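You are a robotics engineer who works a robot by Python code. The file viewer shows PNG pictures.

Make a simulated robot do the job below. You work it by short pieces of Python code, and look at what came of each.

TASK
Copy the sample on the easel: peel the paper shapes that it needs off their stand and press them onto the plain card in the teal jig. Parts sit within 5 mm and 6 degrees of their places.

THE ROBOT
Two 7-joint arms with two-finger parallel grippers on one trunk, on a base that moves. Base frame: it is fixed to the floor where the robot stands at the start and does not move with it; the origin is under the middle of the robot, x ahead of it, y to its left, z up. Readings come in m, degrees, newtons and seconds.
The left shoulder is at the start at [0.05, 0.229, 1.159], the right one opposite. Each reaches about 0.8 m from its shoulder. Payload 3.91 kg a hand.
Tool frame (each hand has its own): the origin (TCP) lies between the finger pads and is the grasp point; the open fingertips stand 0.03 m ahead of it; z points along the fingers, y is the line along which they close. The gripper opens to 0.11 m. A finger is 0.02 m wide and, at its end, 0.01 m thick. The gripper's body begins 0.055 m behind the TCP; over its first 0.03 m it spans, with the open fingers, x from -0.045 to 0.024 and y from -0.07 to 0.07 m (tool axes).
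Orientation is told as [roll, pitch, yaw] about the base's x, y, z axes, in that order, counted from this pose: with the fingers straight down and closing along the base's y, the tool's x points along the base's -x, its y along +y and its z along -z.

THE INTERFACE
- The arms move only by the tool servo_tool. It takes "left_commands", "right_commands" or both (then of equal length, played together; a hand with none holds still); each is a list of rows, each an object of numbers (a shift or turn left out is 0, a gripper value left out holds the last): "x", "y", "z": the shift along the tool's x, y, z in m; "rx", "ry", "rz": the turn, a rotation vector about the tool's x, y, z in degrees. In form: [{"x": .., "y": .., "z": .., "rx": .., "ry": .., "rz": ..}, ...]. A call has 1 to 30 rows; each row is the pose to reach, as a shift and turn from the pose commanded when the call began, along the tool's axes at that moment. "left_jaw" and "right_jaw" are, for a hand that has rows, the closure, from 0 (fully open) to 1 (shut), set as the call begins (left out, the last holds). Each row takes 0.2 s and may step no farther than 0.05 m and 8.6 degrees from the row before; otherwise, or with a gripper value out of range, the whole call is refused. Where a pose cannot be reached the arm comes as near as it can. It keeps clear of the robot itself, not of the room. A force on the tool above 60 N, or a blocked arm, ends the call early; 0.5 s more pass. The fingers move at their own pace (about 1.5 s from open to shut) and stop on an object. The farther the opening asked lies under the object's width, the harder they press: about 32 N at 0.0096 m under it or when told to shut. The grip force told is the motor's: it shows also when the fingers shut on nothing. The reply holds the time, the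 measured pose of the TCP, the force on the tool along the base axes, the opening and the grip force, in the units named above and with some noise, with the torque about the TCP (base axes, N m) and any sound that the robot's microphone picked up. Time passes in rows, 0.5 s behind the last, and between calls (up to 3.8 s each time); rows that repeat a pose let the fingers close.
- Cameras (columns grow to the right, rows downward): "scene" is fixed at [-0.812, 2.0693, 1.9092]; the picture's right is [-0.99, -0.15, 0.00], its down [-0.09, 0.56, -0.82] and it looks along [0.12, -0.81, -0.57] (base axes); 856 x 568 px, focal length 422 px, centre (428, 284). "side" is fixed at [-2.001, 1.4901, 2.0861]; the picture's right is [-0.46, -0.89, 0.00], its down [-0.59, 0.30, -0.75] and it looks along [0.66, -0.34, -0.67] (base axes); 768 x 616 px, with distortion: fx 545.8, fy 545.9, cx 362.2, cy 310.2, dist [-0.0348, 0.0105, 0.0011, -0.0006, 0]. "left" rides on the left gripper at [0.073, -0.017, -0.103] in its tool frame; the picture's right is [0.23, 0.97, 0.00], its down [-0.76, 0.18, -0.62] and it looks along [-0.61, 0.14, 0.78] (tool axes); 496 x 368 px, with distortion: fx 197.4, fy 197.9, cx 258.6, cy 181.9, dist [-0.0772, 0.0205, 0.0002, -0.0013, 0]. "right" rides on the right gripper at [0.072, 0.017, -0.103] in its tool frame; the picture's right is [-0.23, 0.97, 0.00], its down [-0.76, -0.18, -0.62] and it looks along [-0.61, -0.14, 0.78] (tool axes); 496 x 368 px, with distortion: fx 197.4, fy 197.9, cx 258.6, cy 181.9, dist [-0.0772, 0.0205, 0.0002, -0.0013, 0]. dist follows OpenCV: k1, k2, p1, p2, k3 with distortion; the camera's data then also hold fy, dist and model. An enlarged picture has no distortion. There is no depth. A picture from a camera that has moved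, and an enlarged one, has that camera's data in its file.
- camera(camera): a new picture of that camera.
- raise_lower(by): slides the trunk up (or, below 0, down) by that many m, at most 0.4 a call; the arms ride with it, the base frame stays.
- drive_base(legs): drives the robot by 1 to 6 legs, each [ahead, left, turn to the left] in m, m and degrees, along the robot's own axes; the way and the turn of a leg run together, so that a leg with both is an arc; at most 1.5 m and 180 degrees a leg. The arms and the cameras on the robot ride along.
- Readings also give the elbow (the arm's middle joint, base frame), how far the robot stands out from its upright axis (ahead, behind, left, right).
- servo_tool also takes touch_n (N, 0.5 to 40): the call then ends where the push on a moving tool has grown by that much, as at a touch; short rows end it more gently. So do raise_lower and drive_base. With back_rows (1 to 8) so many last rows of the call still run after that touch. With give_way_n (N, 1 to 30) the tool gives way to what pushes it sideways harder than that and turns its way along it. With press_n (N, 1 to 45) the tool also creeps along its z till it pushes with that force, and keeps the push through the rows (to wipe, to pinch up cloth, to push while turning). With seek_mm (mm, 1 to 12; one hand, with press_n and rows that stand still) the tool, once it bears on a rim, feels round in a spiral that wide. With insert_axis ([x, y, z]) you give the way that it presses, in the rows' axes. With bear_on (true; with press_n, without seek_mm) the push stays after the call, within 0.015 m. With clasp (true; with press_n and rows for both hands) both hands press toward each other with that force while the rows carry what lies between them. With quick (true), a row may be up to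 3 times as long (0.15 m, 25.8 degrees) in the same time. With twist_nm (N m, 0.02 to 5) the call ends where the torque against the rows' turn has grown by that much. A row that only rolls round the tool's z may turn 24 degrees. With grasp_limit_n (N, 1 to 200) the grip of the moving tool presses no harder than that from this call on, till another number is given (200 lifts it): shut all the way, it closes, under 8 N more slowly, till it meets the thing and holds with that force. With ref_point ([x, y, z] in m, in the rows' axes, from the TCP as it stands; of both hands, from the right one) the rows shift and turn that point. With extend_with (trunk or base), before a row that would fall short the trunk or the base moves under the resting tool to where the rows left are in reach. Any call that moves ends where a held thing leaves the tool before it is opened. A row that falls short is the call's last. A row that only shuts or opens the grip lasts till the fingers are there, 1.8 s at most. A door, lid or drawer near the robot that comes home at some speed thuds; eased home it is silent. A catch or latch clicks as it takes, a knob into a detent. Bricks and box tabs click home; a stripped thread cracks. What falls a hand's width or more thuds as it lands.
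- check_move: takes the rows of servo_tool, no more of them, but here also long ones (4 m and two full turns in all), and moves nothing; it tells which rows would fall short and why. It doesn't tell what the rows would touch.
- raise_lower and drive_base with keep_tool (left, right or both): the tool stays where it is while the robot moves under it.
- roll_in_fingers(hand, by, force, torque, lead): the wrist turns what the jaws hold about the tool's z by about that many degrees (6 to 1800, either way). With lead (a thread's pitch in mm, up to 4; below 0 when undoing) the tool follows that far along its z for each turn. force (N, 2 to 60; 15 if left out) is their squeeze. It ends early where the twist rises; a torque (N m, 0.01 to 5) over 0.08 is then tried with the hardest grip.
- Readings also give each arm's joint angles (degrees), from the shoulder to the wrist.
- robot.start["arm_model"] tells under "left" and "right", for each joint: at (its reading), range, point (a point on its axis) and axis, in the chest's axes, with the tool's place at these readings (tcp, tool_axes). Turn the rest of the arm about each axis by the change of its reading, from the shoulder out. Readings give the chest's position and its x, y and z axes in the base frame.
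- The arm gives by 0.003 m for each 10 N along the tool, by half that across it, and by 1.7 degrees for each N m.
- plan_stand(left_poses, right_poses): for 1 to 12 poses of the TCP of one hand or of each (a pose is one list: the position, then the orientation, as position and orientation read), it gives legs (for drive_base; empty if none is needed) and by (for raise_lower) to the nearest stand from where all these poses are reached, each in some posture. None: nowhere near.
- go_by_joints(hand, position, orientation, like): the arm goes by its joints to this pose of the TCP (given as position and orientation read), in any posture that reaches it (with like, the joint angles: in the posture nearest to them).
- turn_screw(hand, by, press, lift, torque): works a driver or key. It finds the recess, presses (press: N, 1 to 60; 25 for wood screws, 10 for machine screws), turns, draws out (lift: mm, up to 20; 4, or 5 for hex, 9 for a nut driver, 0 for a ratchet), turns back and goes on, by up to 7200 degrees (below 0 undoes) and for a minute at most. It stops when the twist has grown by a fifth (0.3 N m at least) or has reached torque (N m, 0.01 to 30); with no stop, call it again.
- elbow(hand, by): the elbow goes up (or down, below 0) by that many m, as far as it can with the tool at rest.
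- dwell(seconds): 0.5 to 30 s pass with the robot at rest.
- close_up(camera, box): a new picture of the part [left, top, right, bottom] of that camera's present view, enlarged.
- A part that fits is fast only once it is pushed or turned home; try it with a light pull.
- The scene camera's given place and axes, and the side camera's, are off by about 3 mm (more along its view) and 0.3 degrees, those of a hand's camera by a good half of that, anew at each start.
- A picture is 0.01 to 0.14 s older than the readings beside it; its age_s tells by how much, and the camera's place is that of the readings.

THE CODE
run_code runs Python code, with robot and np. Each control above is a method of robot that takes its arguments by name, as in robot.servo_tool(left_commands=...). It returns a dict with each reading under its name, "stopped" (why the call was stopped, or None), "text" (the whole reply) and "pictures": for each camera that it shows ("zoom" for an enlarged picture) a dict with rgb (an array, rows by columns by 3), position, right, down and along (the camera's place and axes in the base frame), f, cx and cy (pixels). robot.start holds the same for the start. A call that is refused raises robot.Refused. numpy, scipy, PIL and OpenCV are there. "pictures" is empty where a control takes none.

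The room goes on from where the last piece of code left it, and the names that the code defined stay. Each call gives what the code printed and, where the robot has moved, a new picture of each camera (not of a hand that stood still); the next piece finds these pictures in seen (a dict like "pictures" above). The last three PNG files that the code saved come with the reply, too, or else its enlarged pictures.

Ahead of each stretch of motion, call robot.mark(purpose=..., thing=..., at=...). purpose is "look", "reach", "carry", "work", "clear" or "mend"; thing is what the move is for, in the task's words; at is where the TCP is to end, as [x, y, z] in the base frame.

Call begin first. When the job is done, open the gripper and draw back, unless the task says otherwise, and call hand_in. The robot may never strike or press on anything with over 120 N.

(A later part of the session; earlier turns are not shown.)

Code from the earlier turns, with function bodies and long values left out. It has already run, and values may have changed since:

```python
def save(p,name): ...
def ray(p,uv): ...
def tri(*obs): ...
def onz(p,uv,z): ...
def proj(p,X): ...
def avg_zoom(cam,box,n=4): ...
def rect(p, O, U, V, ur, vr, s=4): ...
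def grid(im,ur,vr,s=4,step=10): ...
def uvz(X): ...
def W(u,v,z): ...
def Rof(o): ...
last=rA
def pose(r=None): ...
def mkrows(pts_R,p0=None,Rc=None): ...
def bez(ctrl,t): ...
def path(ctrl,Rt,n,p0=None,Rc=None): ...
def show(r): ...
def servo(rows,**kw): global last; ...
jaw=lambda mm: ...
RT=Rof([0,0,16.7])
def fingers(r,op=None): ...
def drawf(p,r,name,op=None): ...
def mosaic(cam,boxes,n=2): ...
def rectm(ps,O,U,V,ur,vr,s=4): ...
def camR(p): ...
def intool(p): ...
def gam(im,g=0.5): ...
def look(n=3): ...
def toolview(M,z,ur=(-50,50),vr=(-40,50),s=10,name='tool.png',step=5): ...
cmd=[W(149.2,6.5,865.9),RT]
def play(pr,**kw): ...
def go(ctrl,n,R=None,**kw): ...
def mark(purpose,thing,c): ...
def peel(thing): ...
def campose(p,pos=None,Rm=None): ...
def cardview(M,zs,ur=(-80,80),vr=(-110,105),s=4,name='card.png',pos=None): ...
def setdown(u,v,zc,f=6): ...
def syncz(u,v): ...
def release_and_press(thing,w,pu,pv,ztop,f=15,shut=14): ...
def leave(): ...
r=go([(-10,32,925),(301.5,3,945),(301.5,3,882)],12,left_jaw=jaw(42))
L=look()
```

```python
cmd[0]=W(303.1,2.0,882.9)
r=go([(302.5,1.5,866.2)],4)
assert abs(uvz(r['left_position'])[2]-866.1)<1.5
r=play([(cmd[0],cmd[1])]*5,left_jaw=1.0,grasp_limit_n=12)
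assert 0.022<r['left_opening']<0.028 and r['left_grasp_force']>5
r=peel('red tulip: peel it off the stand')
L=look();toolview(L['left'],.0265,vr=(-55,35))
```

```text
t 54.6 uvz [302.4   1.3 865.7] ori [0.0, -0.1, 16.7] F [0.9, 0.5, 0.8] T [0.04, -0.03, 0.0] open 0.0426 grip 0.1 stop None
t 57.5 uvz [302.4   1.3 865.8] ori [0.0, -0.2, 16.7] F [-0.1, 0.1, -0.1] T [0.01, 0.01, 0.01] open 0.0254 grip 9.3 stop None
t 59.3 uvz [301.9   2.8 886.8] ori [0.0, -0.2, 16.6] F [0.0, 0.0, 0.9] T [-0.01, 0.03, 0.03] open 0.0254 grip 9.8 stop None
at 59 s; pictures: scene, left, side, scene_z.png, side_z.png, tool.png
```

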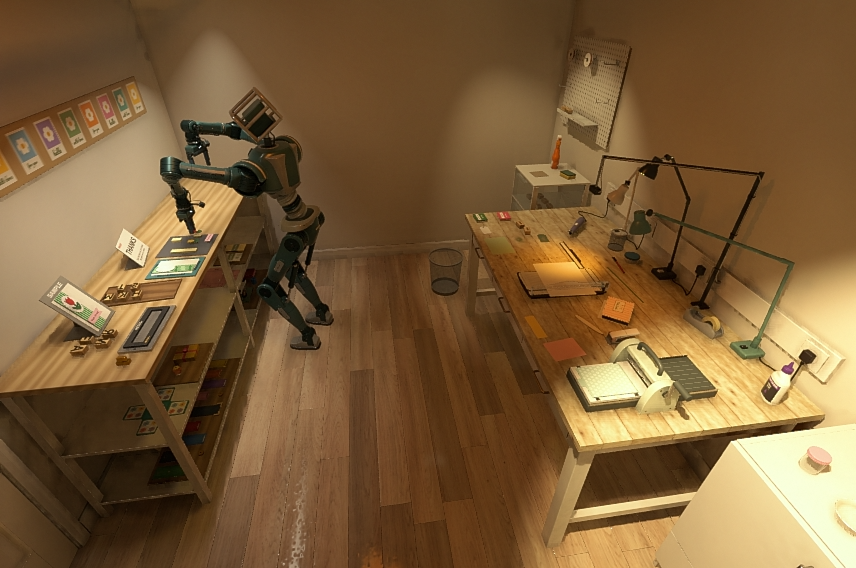

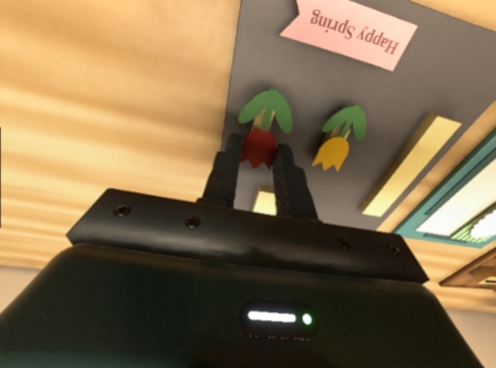

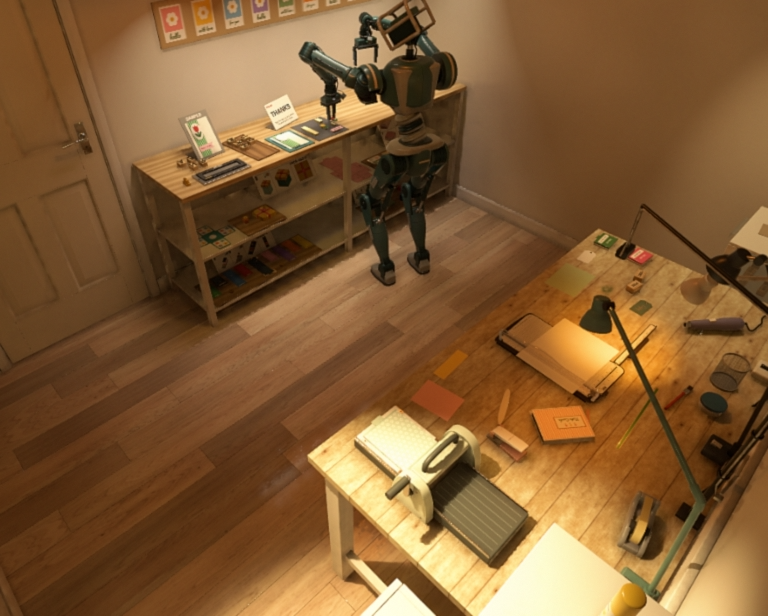

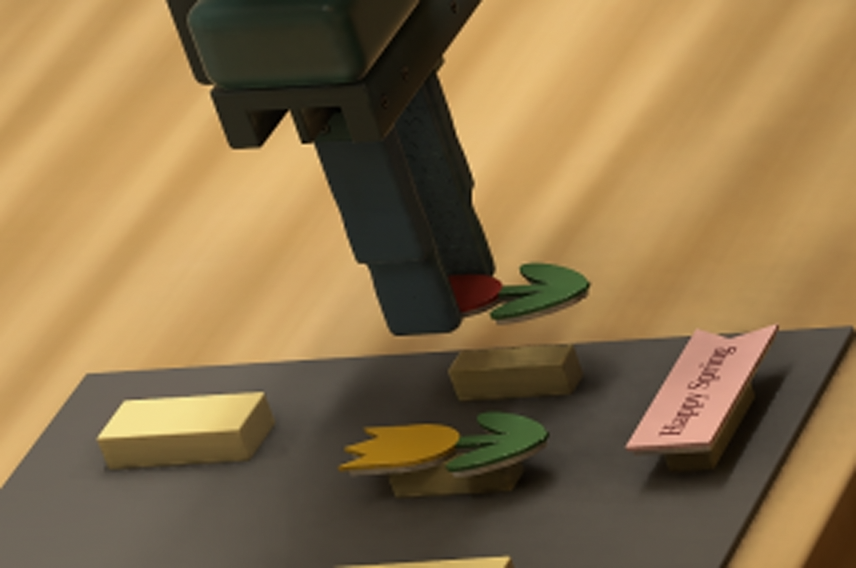

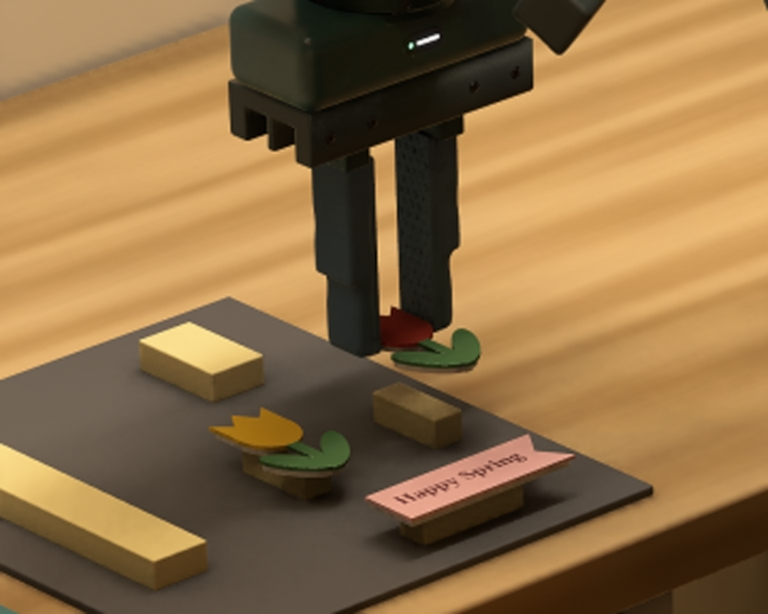

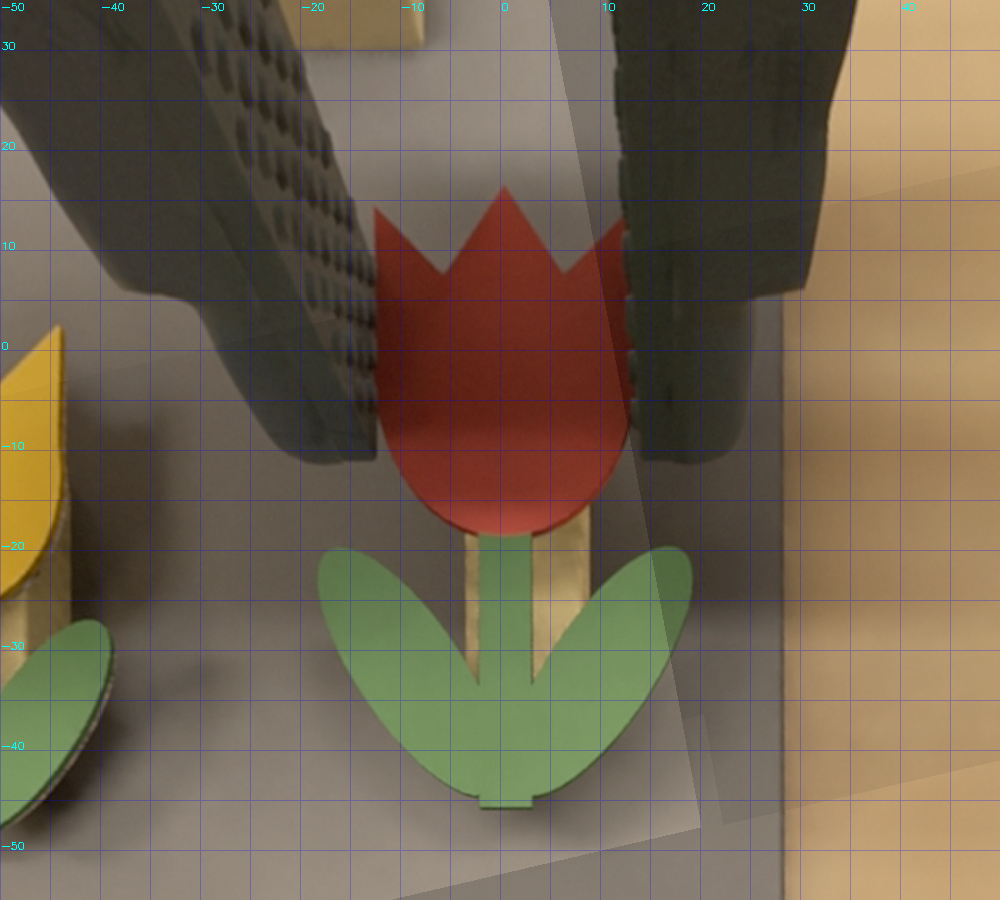

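```python
ctrl=[(255,8,915),(-23.4,47.8,935),(-23.4,47.8,876)]
t=robot.check_move(left_commands=mkrows(path([W(*c) for c in ctrl],RT,13,*cmd)+[(W(-23.4,47.8,864),RT)],*cmd))['text'];print(t)
assert 'every row' in t
mark('carry','red tulip to the oval on the card',(-23.4,47.8,868))
r=go(ctrl,13)
L=look();cardview(L['left'],[829.7,837.5,849.5],ur=(-70,70),vr=(-40,105),s=4)
print(last['left_joint angles'])
```

```text
every row is in reach
t 62.2 uvz [-24.4  47.4 875.9] ori [0.1, 0.1, 16.4] F [-0.1, -0.5, -0.4] T [0.03, -0.02, -0.02] open 0.0254 grip 9.6 stop None
[-42.1, 102.2, 13.9, 84.0, -76.7, 62.9, -166.8]
at 62 s; pictures: scene, left, side, scene_z.png, side_z.png, card.png
```

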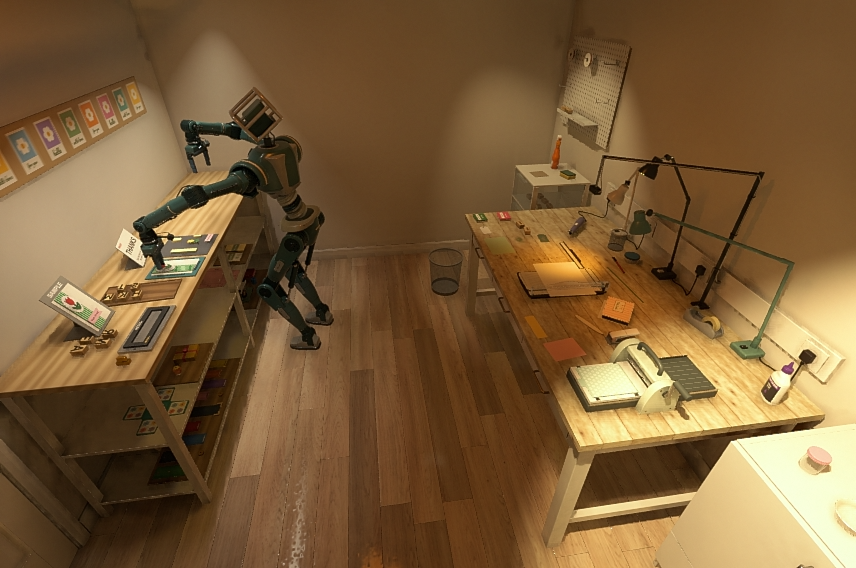

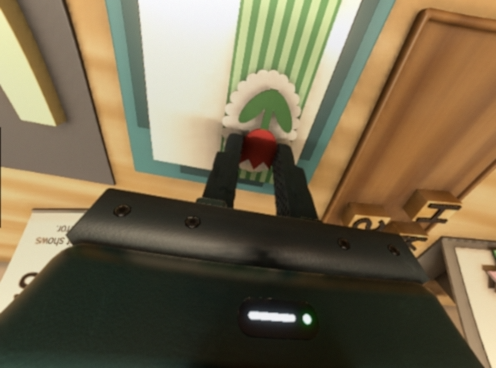

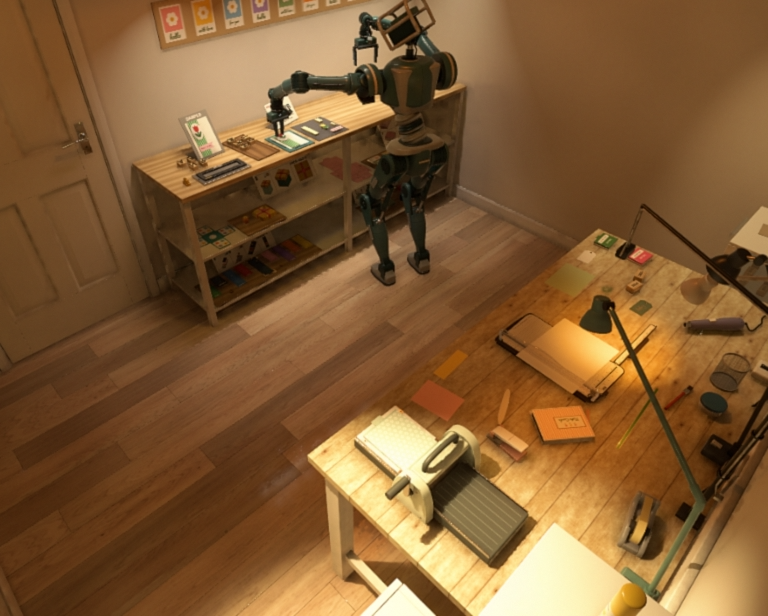

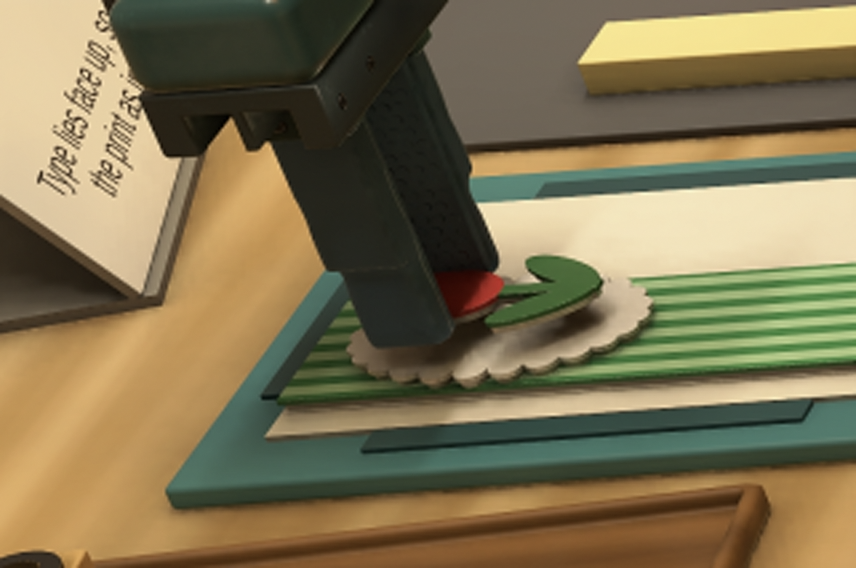

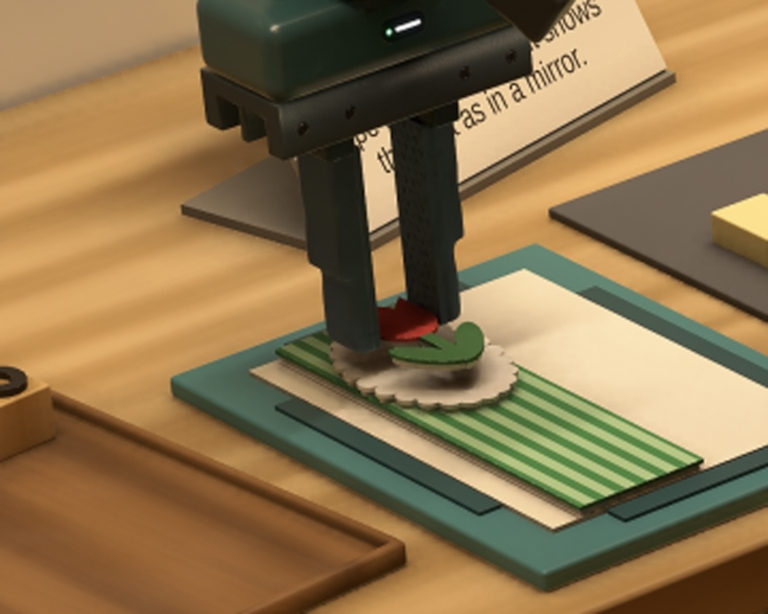

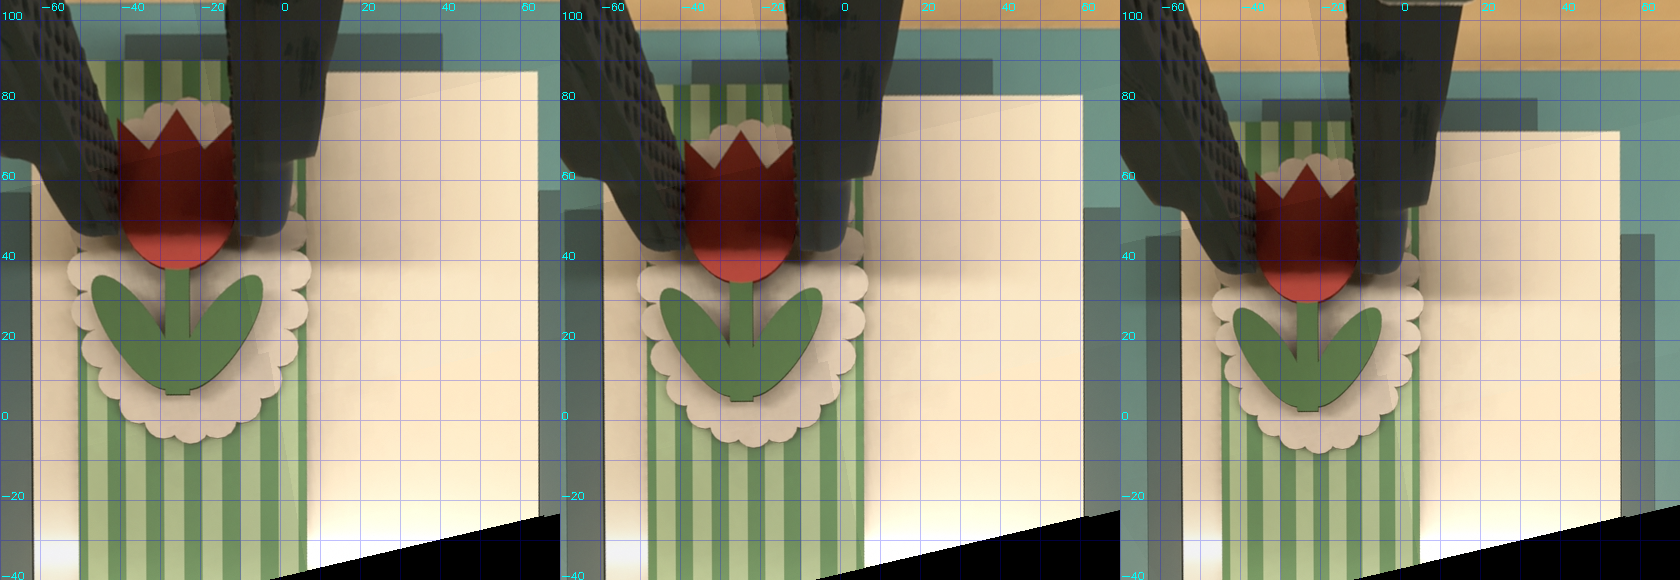

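```python
r=setdown(-22.4,48.5,867.8)
assert r['stopped'] and 'force' in r['stopped']
u,v,z=uvz(r['left_position']);assert abs(z-867.8)<2
syncz(-23.2,48.0);cmd[0][2]-=0.001
r=release_and_press('red tulip',26,-23.2,38,841.3,shut=3)
L=look();cardview(L['left'],[829.7,837.5,841.3],ur=(-70,70),vr=(-40,105),s=4,pos=np.array(r['left_position']))
```

```text
t 64.7 uvz [-24.9  48.9 866.8] ori [0.1, 0.1, 16.4] F [-0.1, 0.1, 1.4] T [-0.02, -0.02, 0.05] open 0.0254 grip 9.2 stop stopped in row 9 (left hand): the force on the tool changed by as much as was asked; the commanded pose now lies on the row's line, as far along as the tool got
t: 64.7
left_position: [0.6632, 0.6118, 0.8668]
left_orientation: [0.1, 0.1, 16.4]
left_contact_force: [-0.1, 0.1, 1.4]
left_ft_torque: [-0.02, -0.02, 0.05]
left_opening: 0.0254
left_grasp_force: 9.2
left_joint angles: [-45.3, 103.5, 14.6, 83.1, -75.1, 60.6, -167.3]
left_elbow: [0.4019, 0.5756, 1.2006]
right_position: [0.6987, 0.0791, 1.157]
right_orientation: [0.1, 0.0, 0.0]
right_contact_force: [-0.1, 0.5, -0.4]
right_ft_torque: [-0.02, -0.04, -0.03]
right_opening: 0.11
right_grasp_force: 0.0
right_joint angles: [106.8, 6.2, -76.5, 81.7, -75.0, 107.0, -100.1]
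right_elbow: [0.63, -0.2002, 1.2541]
left joints allow a turn about the tool's z of: [0.0, -360.0]
trunk travel left (down, up): [-0.38, 0.123]
robot x, y, heading: [0.2841, 0.0478, 0.1]
stands out: [0.46, 0.295, 0.627, 0.305]
chest position: [0.2832, 0.0446, 1.1606]
chest axes: [[1.0, -0.0001, 0.0001], [0.0001, 1.0, 0.0002], [-0.0001, -0.0002, 1.0]]
stopped in row 9 (left hand): the force on the tool changed by as much as was asked; the commanded pose now lies on the row's line, as far along as the tool got
t 66.6 uvz [-22.8  49.7 879.4] ori [0.1, 0.1, 16.4] F [0.3, -0.5, 0.0] T [-0.05, 0.01, -0.02] open 0.0363 grip 0.0 stop None
t 68.2 uvz [-22.6  40.4 874. ] ori [0.1, 0.1, 16.7] F [0.0, 0.1, -0.4] T [0.0, 0.0, 0.01] open 0.0137 grip 0.1 stop None
t 70.5 uvz [-22.7  38.6 872.4] ori [0.2, 0.3, 16.6] F [-5.8, 0.3, 15.4] T [-0.08, 0.19, 0.0] open 0.0017 grip 0.0 stop None
t: 70.5
left_position: [0.654, 0.6068, 0.8724]
left_orientation: [0.2, 0.3, 16.6]
left_contact_force: [-5.8, 0.3, 15.4]
left_mean force: [-5.07, -0.75, 13.59]
left_ft_torque: [-0.08, 0.19, 0.0]
left_opening: 0.0017
left_grasp_force: 0.0
left_joint angles: [-40.7, 101.1, 12.3, 85.5, -78.1, 62.6, -165.7]
left_elbow: [0.3882, 0.5767, 1.1962]
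right_position: [0.698, 0.0777, 1.1568]
right_orientation: [0.2, -0.1, 0.0]
right_contact_force: [0.7, -0.9, 0.2]
right_mean force: [0.11, 0.1, 0.05]
right_ft_torque: [-0.01, 0.01, 0.04]
right_opening: 0.11
right_grasp_force: 0.0
right_joint angles: [106.8, 6.2, -76.5, 81.8, -75.0, 107.0, -100.1]
right_elbow: [0.63, -0.2002, 1.2541]
left joints allow a turn about the tool's z of: [0.0, -360.0]
trunk travel left (down, up): [-0.38, 0.123]
robot x, y, heading: [0.284, 0.0478, 0.1]
stands out: [0.459, 0.295, 0.622, 0.306]
chest position: [0.2832, 0.0433, 1.1595]
chest axes: [[1.0, 0.0, 0.0014], [0.0, 1.0, 0.0014], [-0.0014, -0.0014, 1.0]]
at 71 s; pictures: scene, left, side, scene_z.png, side_z.png, card.png
```

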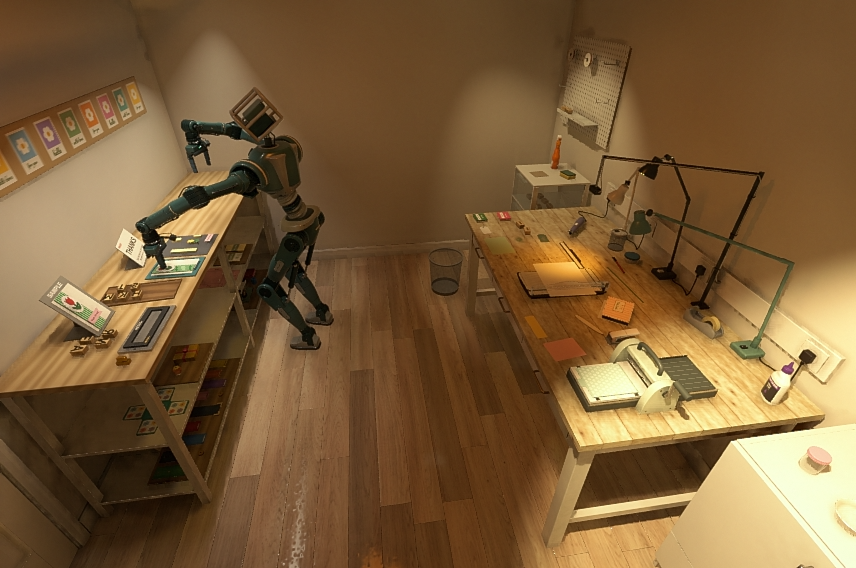

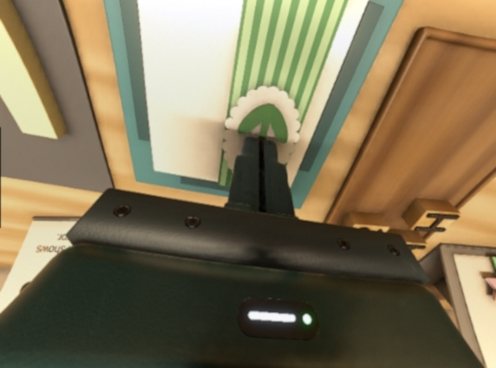

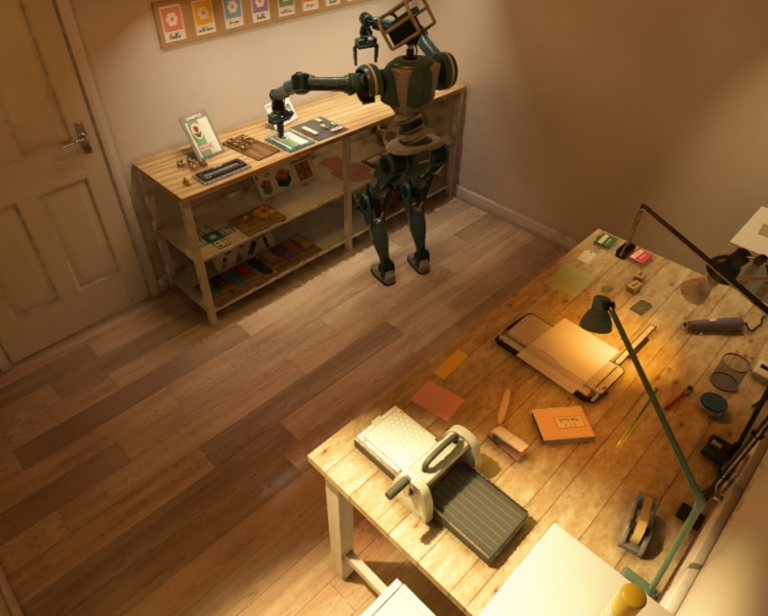

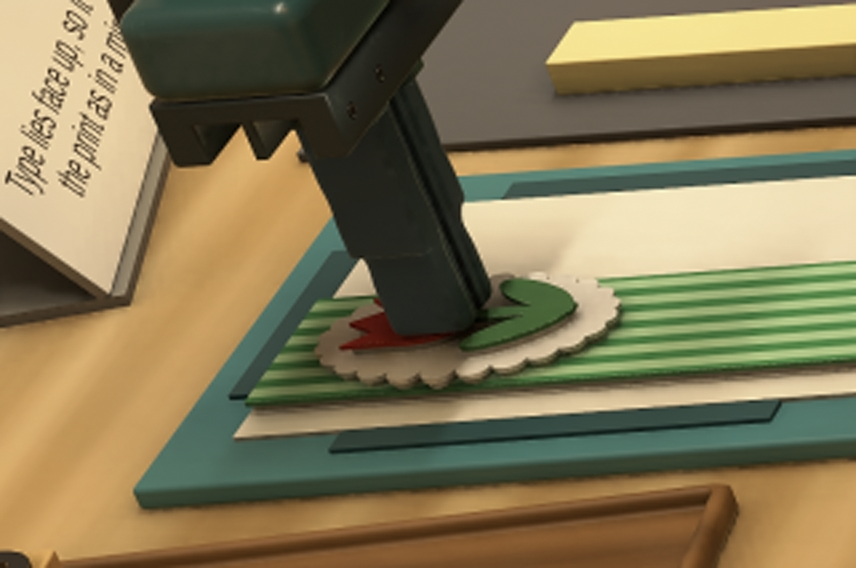

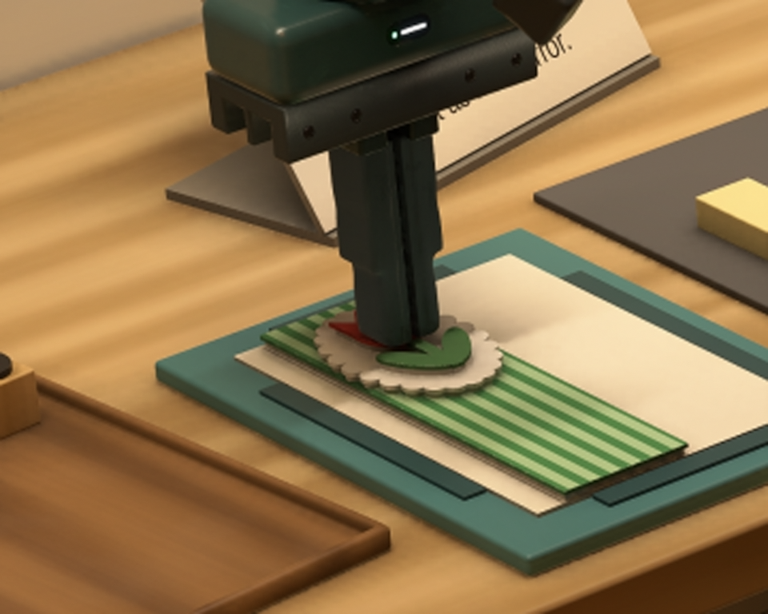

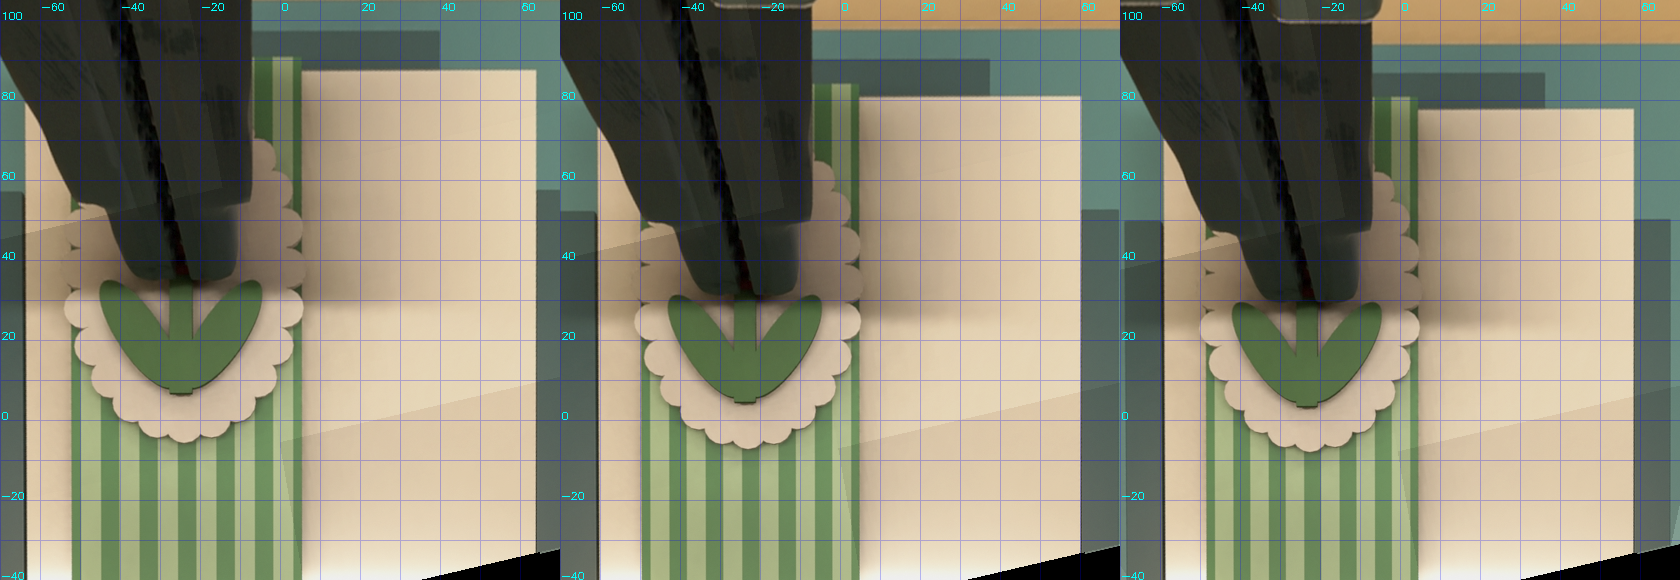

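```python
RB=Rof([0,0,106.7])
ctrl=[(-10,25,930),(261,-85,945),(261,-85,882)]
p0=W(-23,38.5,881)
t=robot.check_move(left_commands=mkrows(path([W(*c) for c in ctrl],RB,17,p0,RT)+[(W(*c),RB) for c in [(261,-85,866),(261,-85,890),(120,-68,910),(-14.5,-50.7,885),(-14.5,-50.7,860)]],*cmd))['text'];print(t)
assert 'every row' in t
mark('reach','Happy Spring banner on the stand',(261,-85,866))
leave()
r=go(ctrl,17,R=RB,left_jaw=jaw(42))
L=look();cardview(L['left'],[839.5],ur=(200,345),vr=(-135,30),s=6,pos=np.array(r['left_position']))
print(uvz(L['left'][0]['position']),last['left_joint angles'])
```

```text
every row is in reach
t 71.4 uvz [-24.1  40.1 879.9] ori [0.1, 0.1, 16.7] F [-0.7, 0.0, 0.6] T [-0.03, 0.03, -0.01] open 0.0031 grip 0.1 stop None
t 75.2 uvz [261.8 -86.9 882.3] ori [-0.2, -0.1, 106.6] F [0.4, 0.2, -0.4] T [0.01, 0.0, -0.01] open 0.0419 grip 0.0 stop None
[332.283 -69.14  985.2  ] [-54.2, 130.6, 26.8, 129.8, -93.4, 49.8, -4.4]
at 75 s; pictures: scene, left, side, scene_z.png, side_z.png, card.png
```

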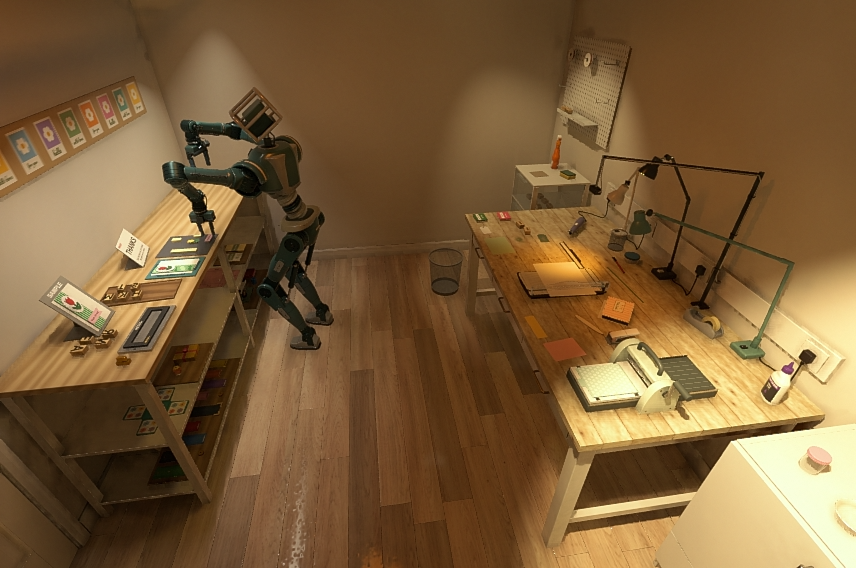

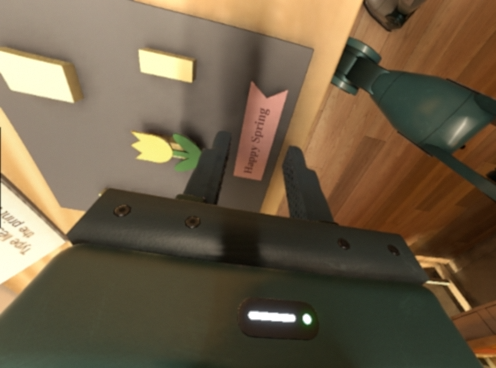

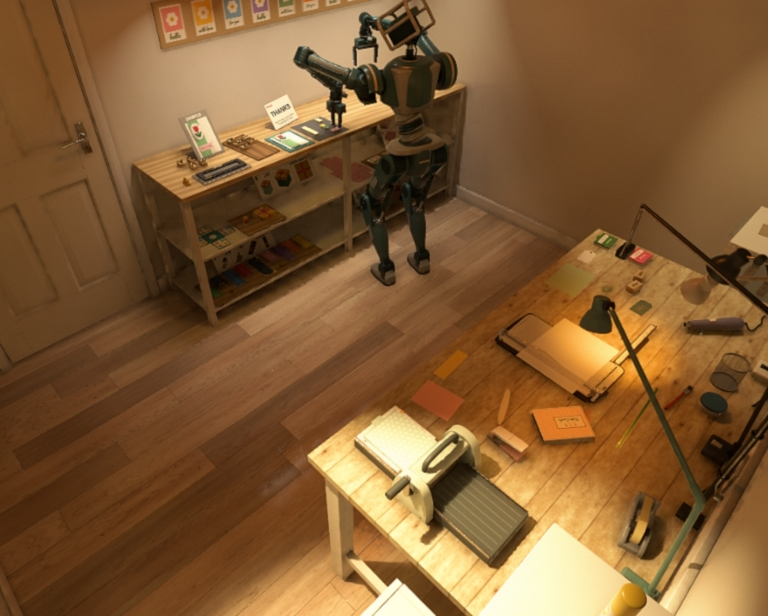

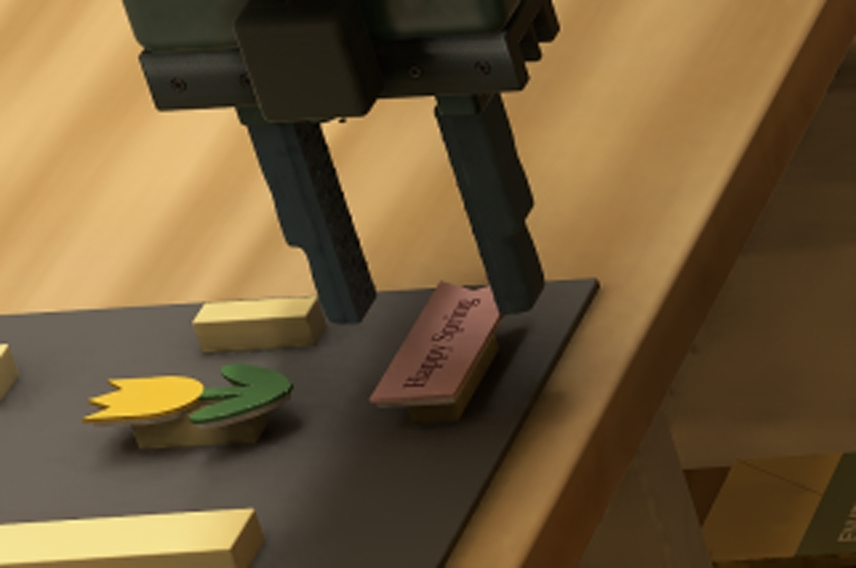

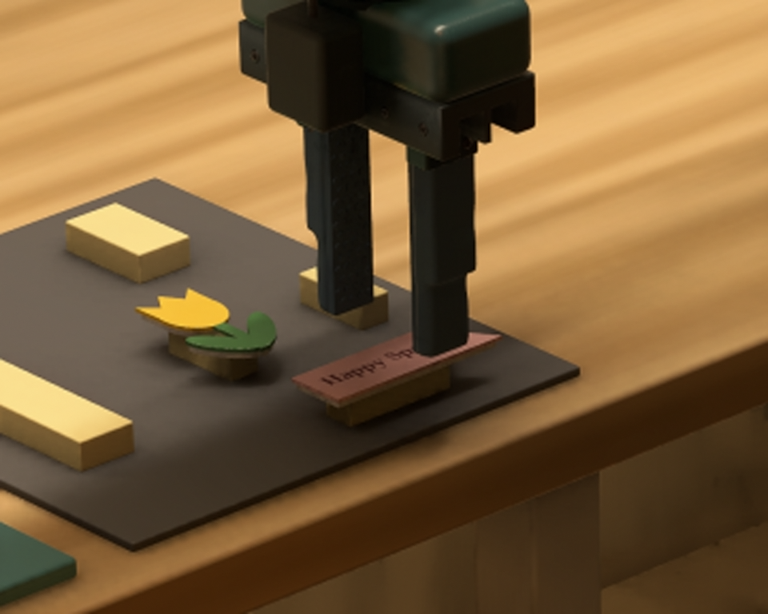

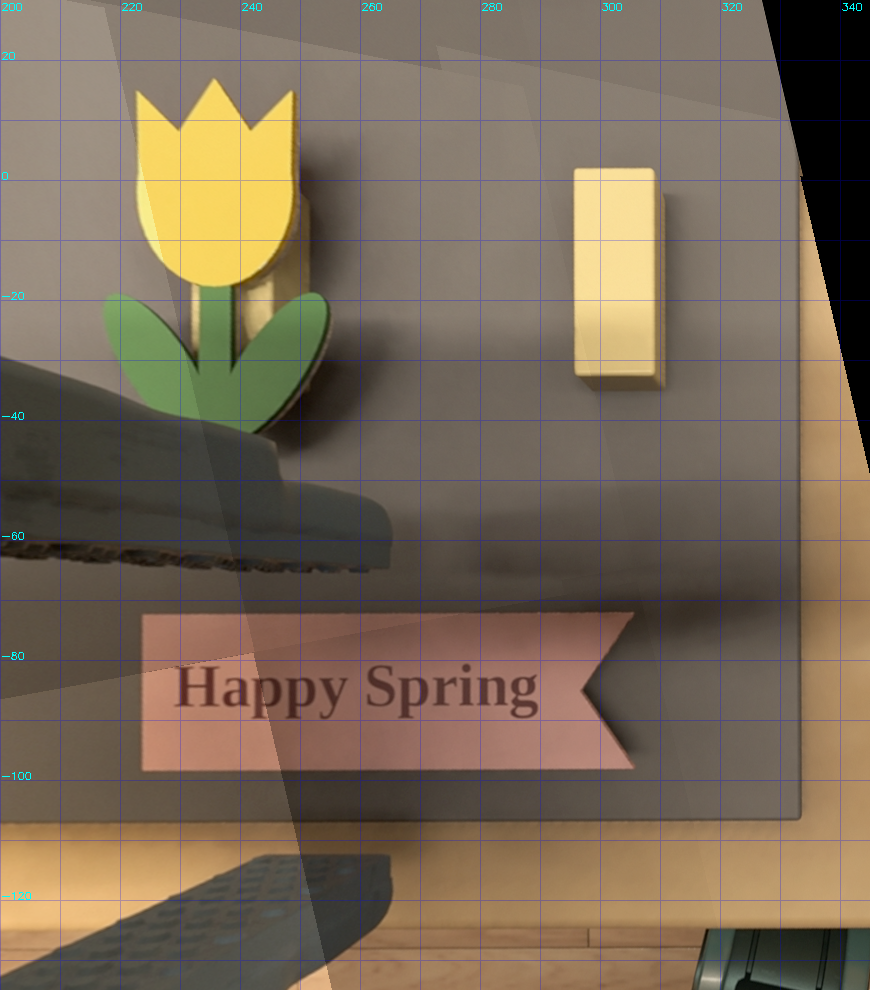

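```python
cmd[0]=W(261.8,-86.9,882.3)
r=go([(261.5,-85.2,866.1)],4)
assert abs(uvz(r['left_position'])[2]-866.1)<1.5
r=play([(cmd[0],cmd[1])]*5,left_jaw=1.0,grasp_limit_n=12)
assert 0.022<r['left_opening']<0.028 and r['left_grasp_force']>5
r=peel('Happy Spring banner: peel it off the stand')
L=look();toolview(L['left'],.0265,vr=(-55,45))
```

```text
t 76.2 uvz [261.6 -84.9 866.5] ori [-0.2, -0.1, 106.6] F [-0.2, -0.5, -0.2] T [-0.02, -0.02, -0.01] open 0.0419 grip 0.0 stop None
t 78.9 uvz [261.6 -85.3 866.6] ori [-0.2, -0.1, 106.6] F [0.8, 0.4, -1.2] T [-0.03, 0.01, 0.0] open 0.0255 grip 9.9 stop None
t 80.7 uvz [260.8 -85.8 885.8] ori [-0.2, -0.1, 106.5] F [0.1, 0.2, -0.7] T [-0.02, 0.02, 0.0] open 0.0255 grip 9.7 stop None
at 81 s; pictures: scene, left, side, scene_z.png, side_z.png, tool.png
```

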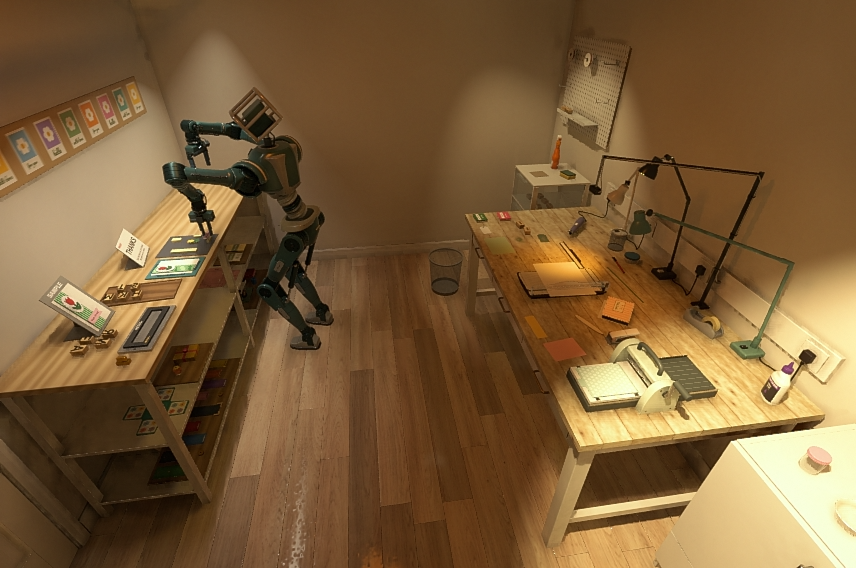

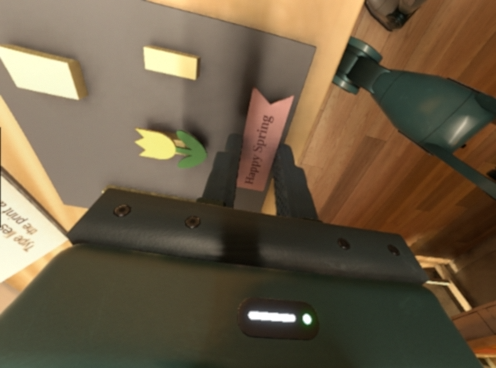

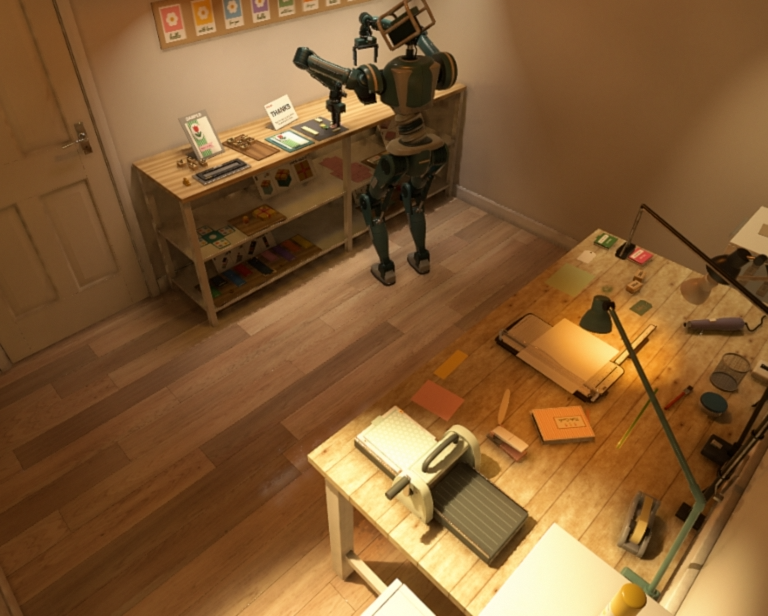

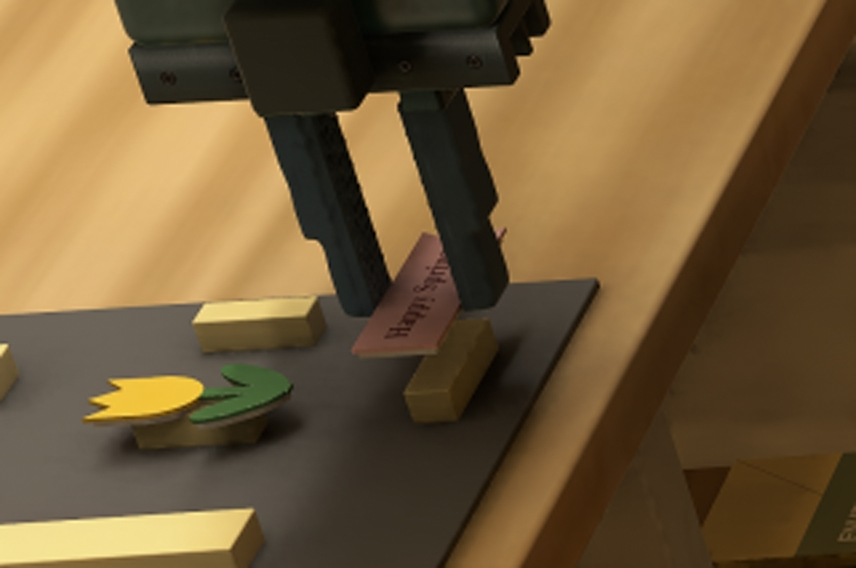

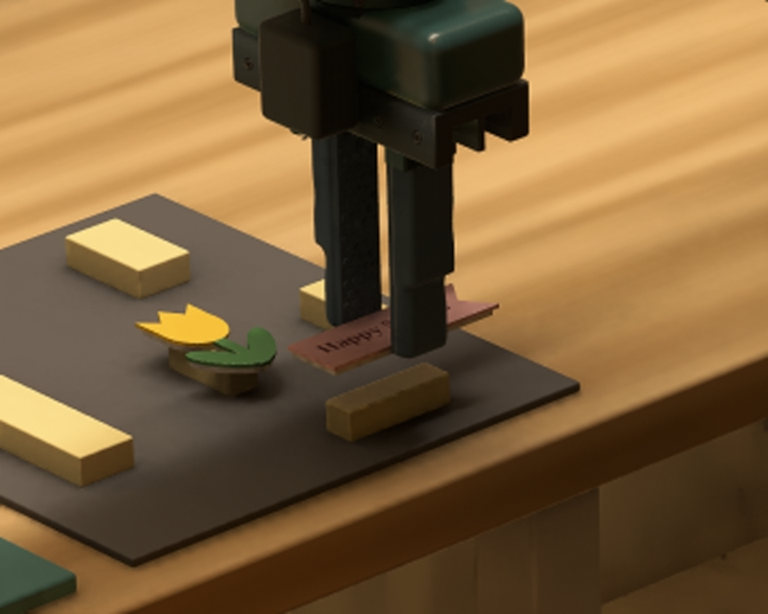

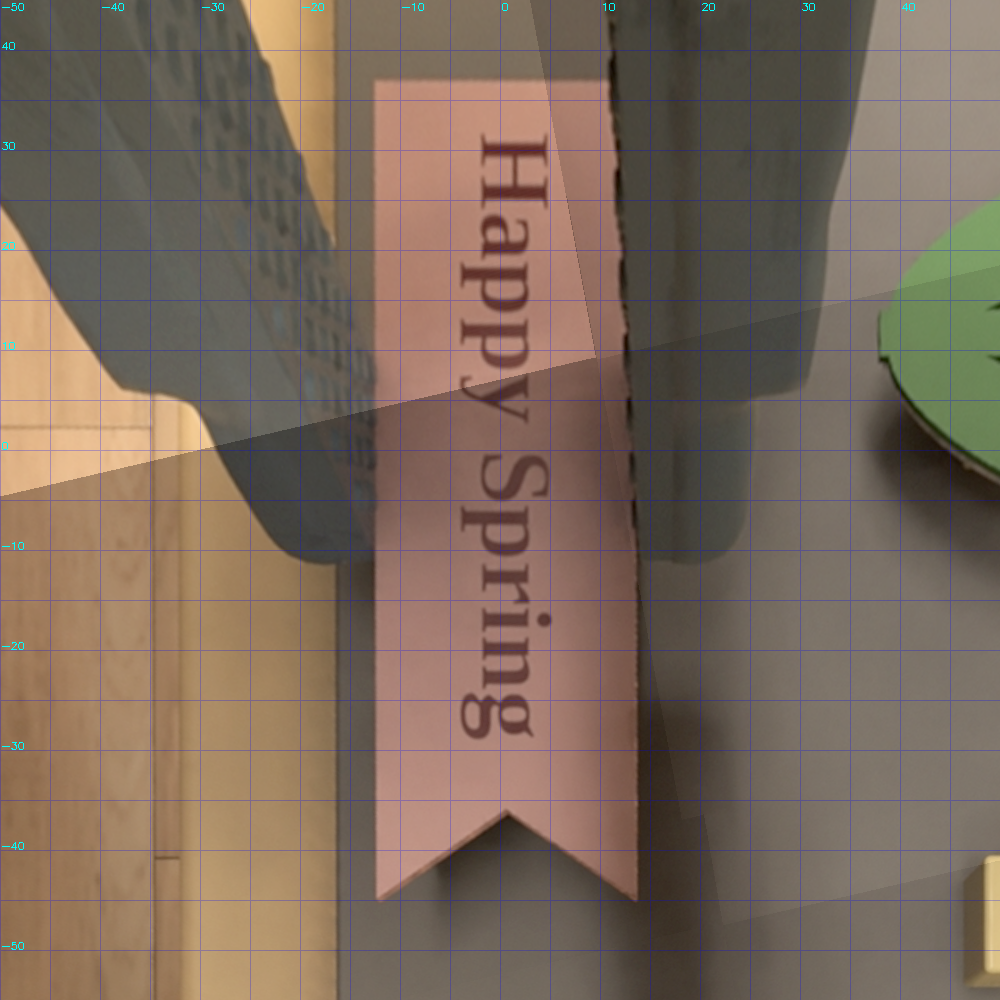

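```python
mark('carry','Happy Spring banner to the card',(-14.4,-50.8,864))
r=go([(220,-80,912),(-14.4,-50.8,930),(-14.4,-50.8,872)],12)
L=look();cardview(L['left'],[829.7,845.3],ur=(-80,80),vr=(-105,100),s=4)
print(last['left_joint angles'])
```

```text
t 83.7 uvz [-16.1 -51.3 872.3] ori [0.1, -0.2, 106.7] F [0.2, -0.1, 0.2] T [-0.01, -0.03, -0.02] open 0.0255 grip 9.6 stop None
[6.5, 109.6, -44.2, 107.0, -78.7, 50.1, -69.3]
at 84 s; pictures: scene, left, side, scene_z.png, side_z.png, card.png
```

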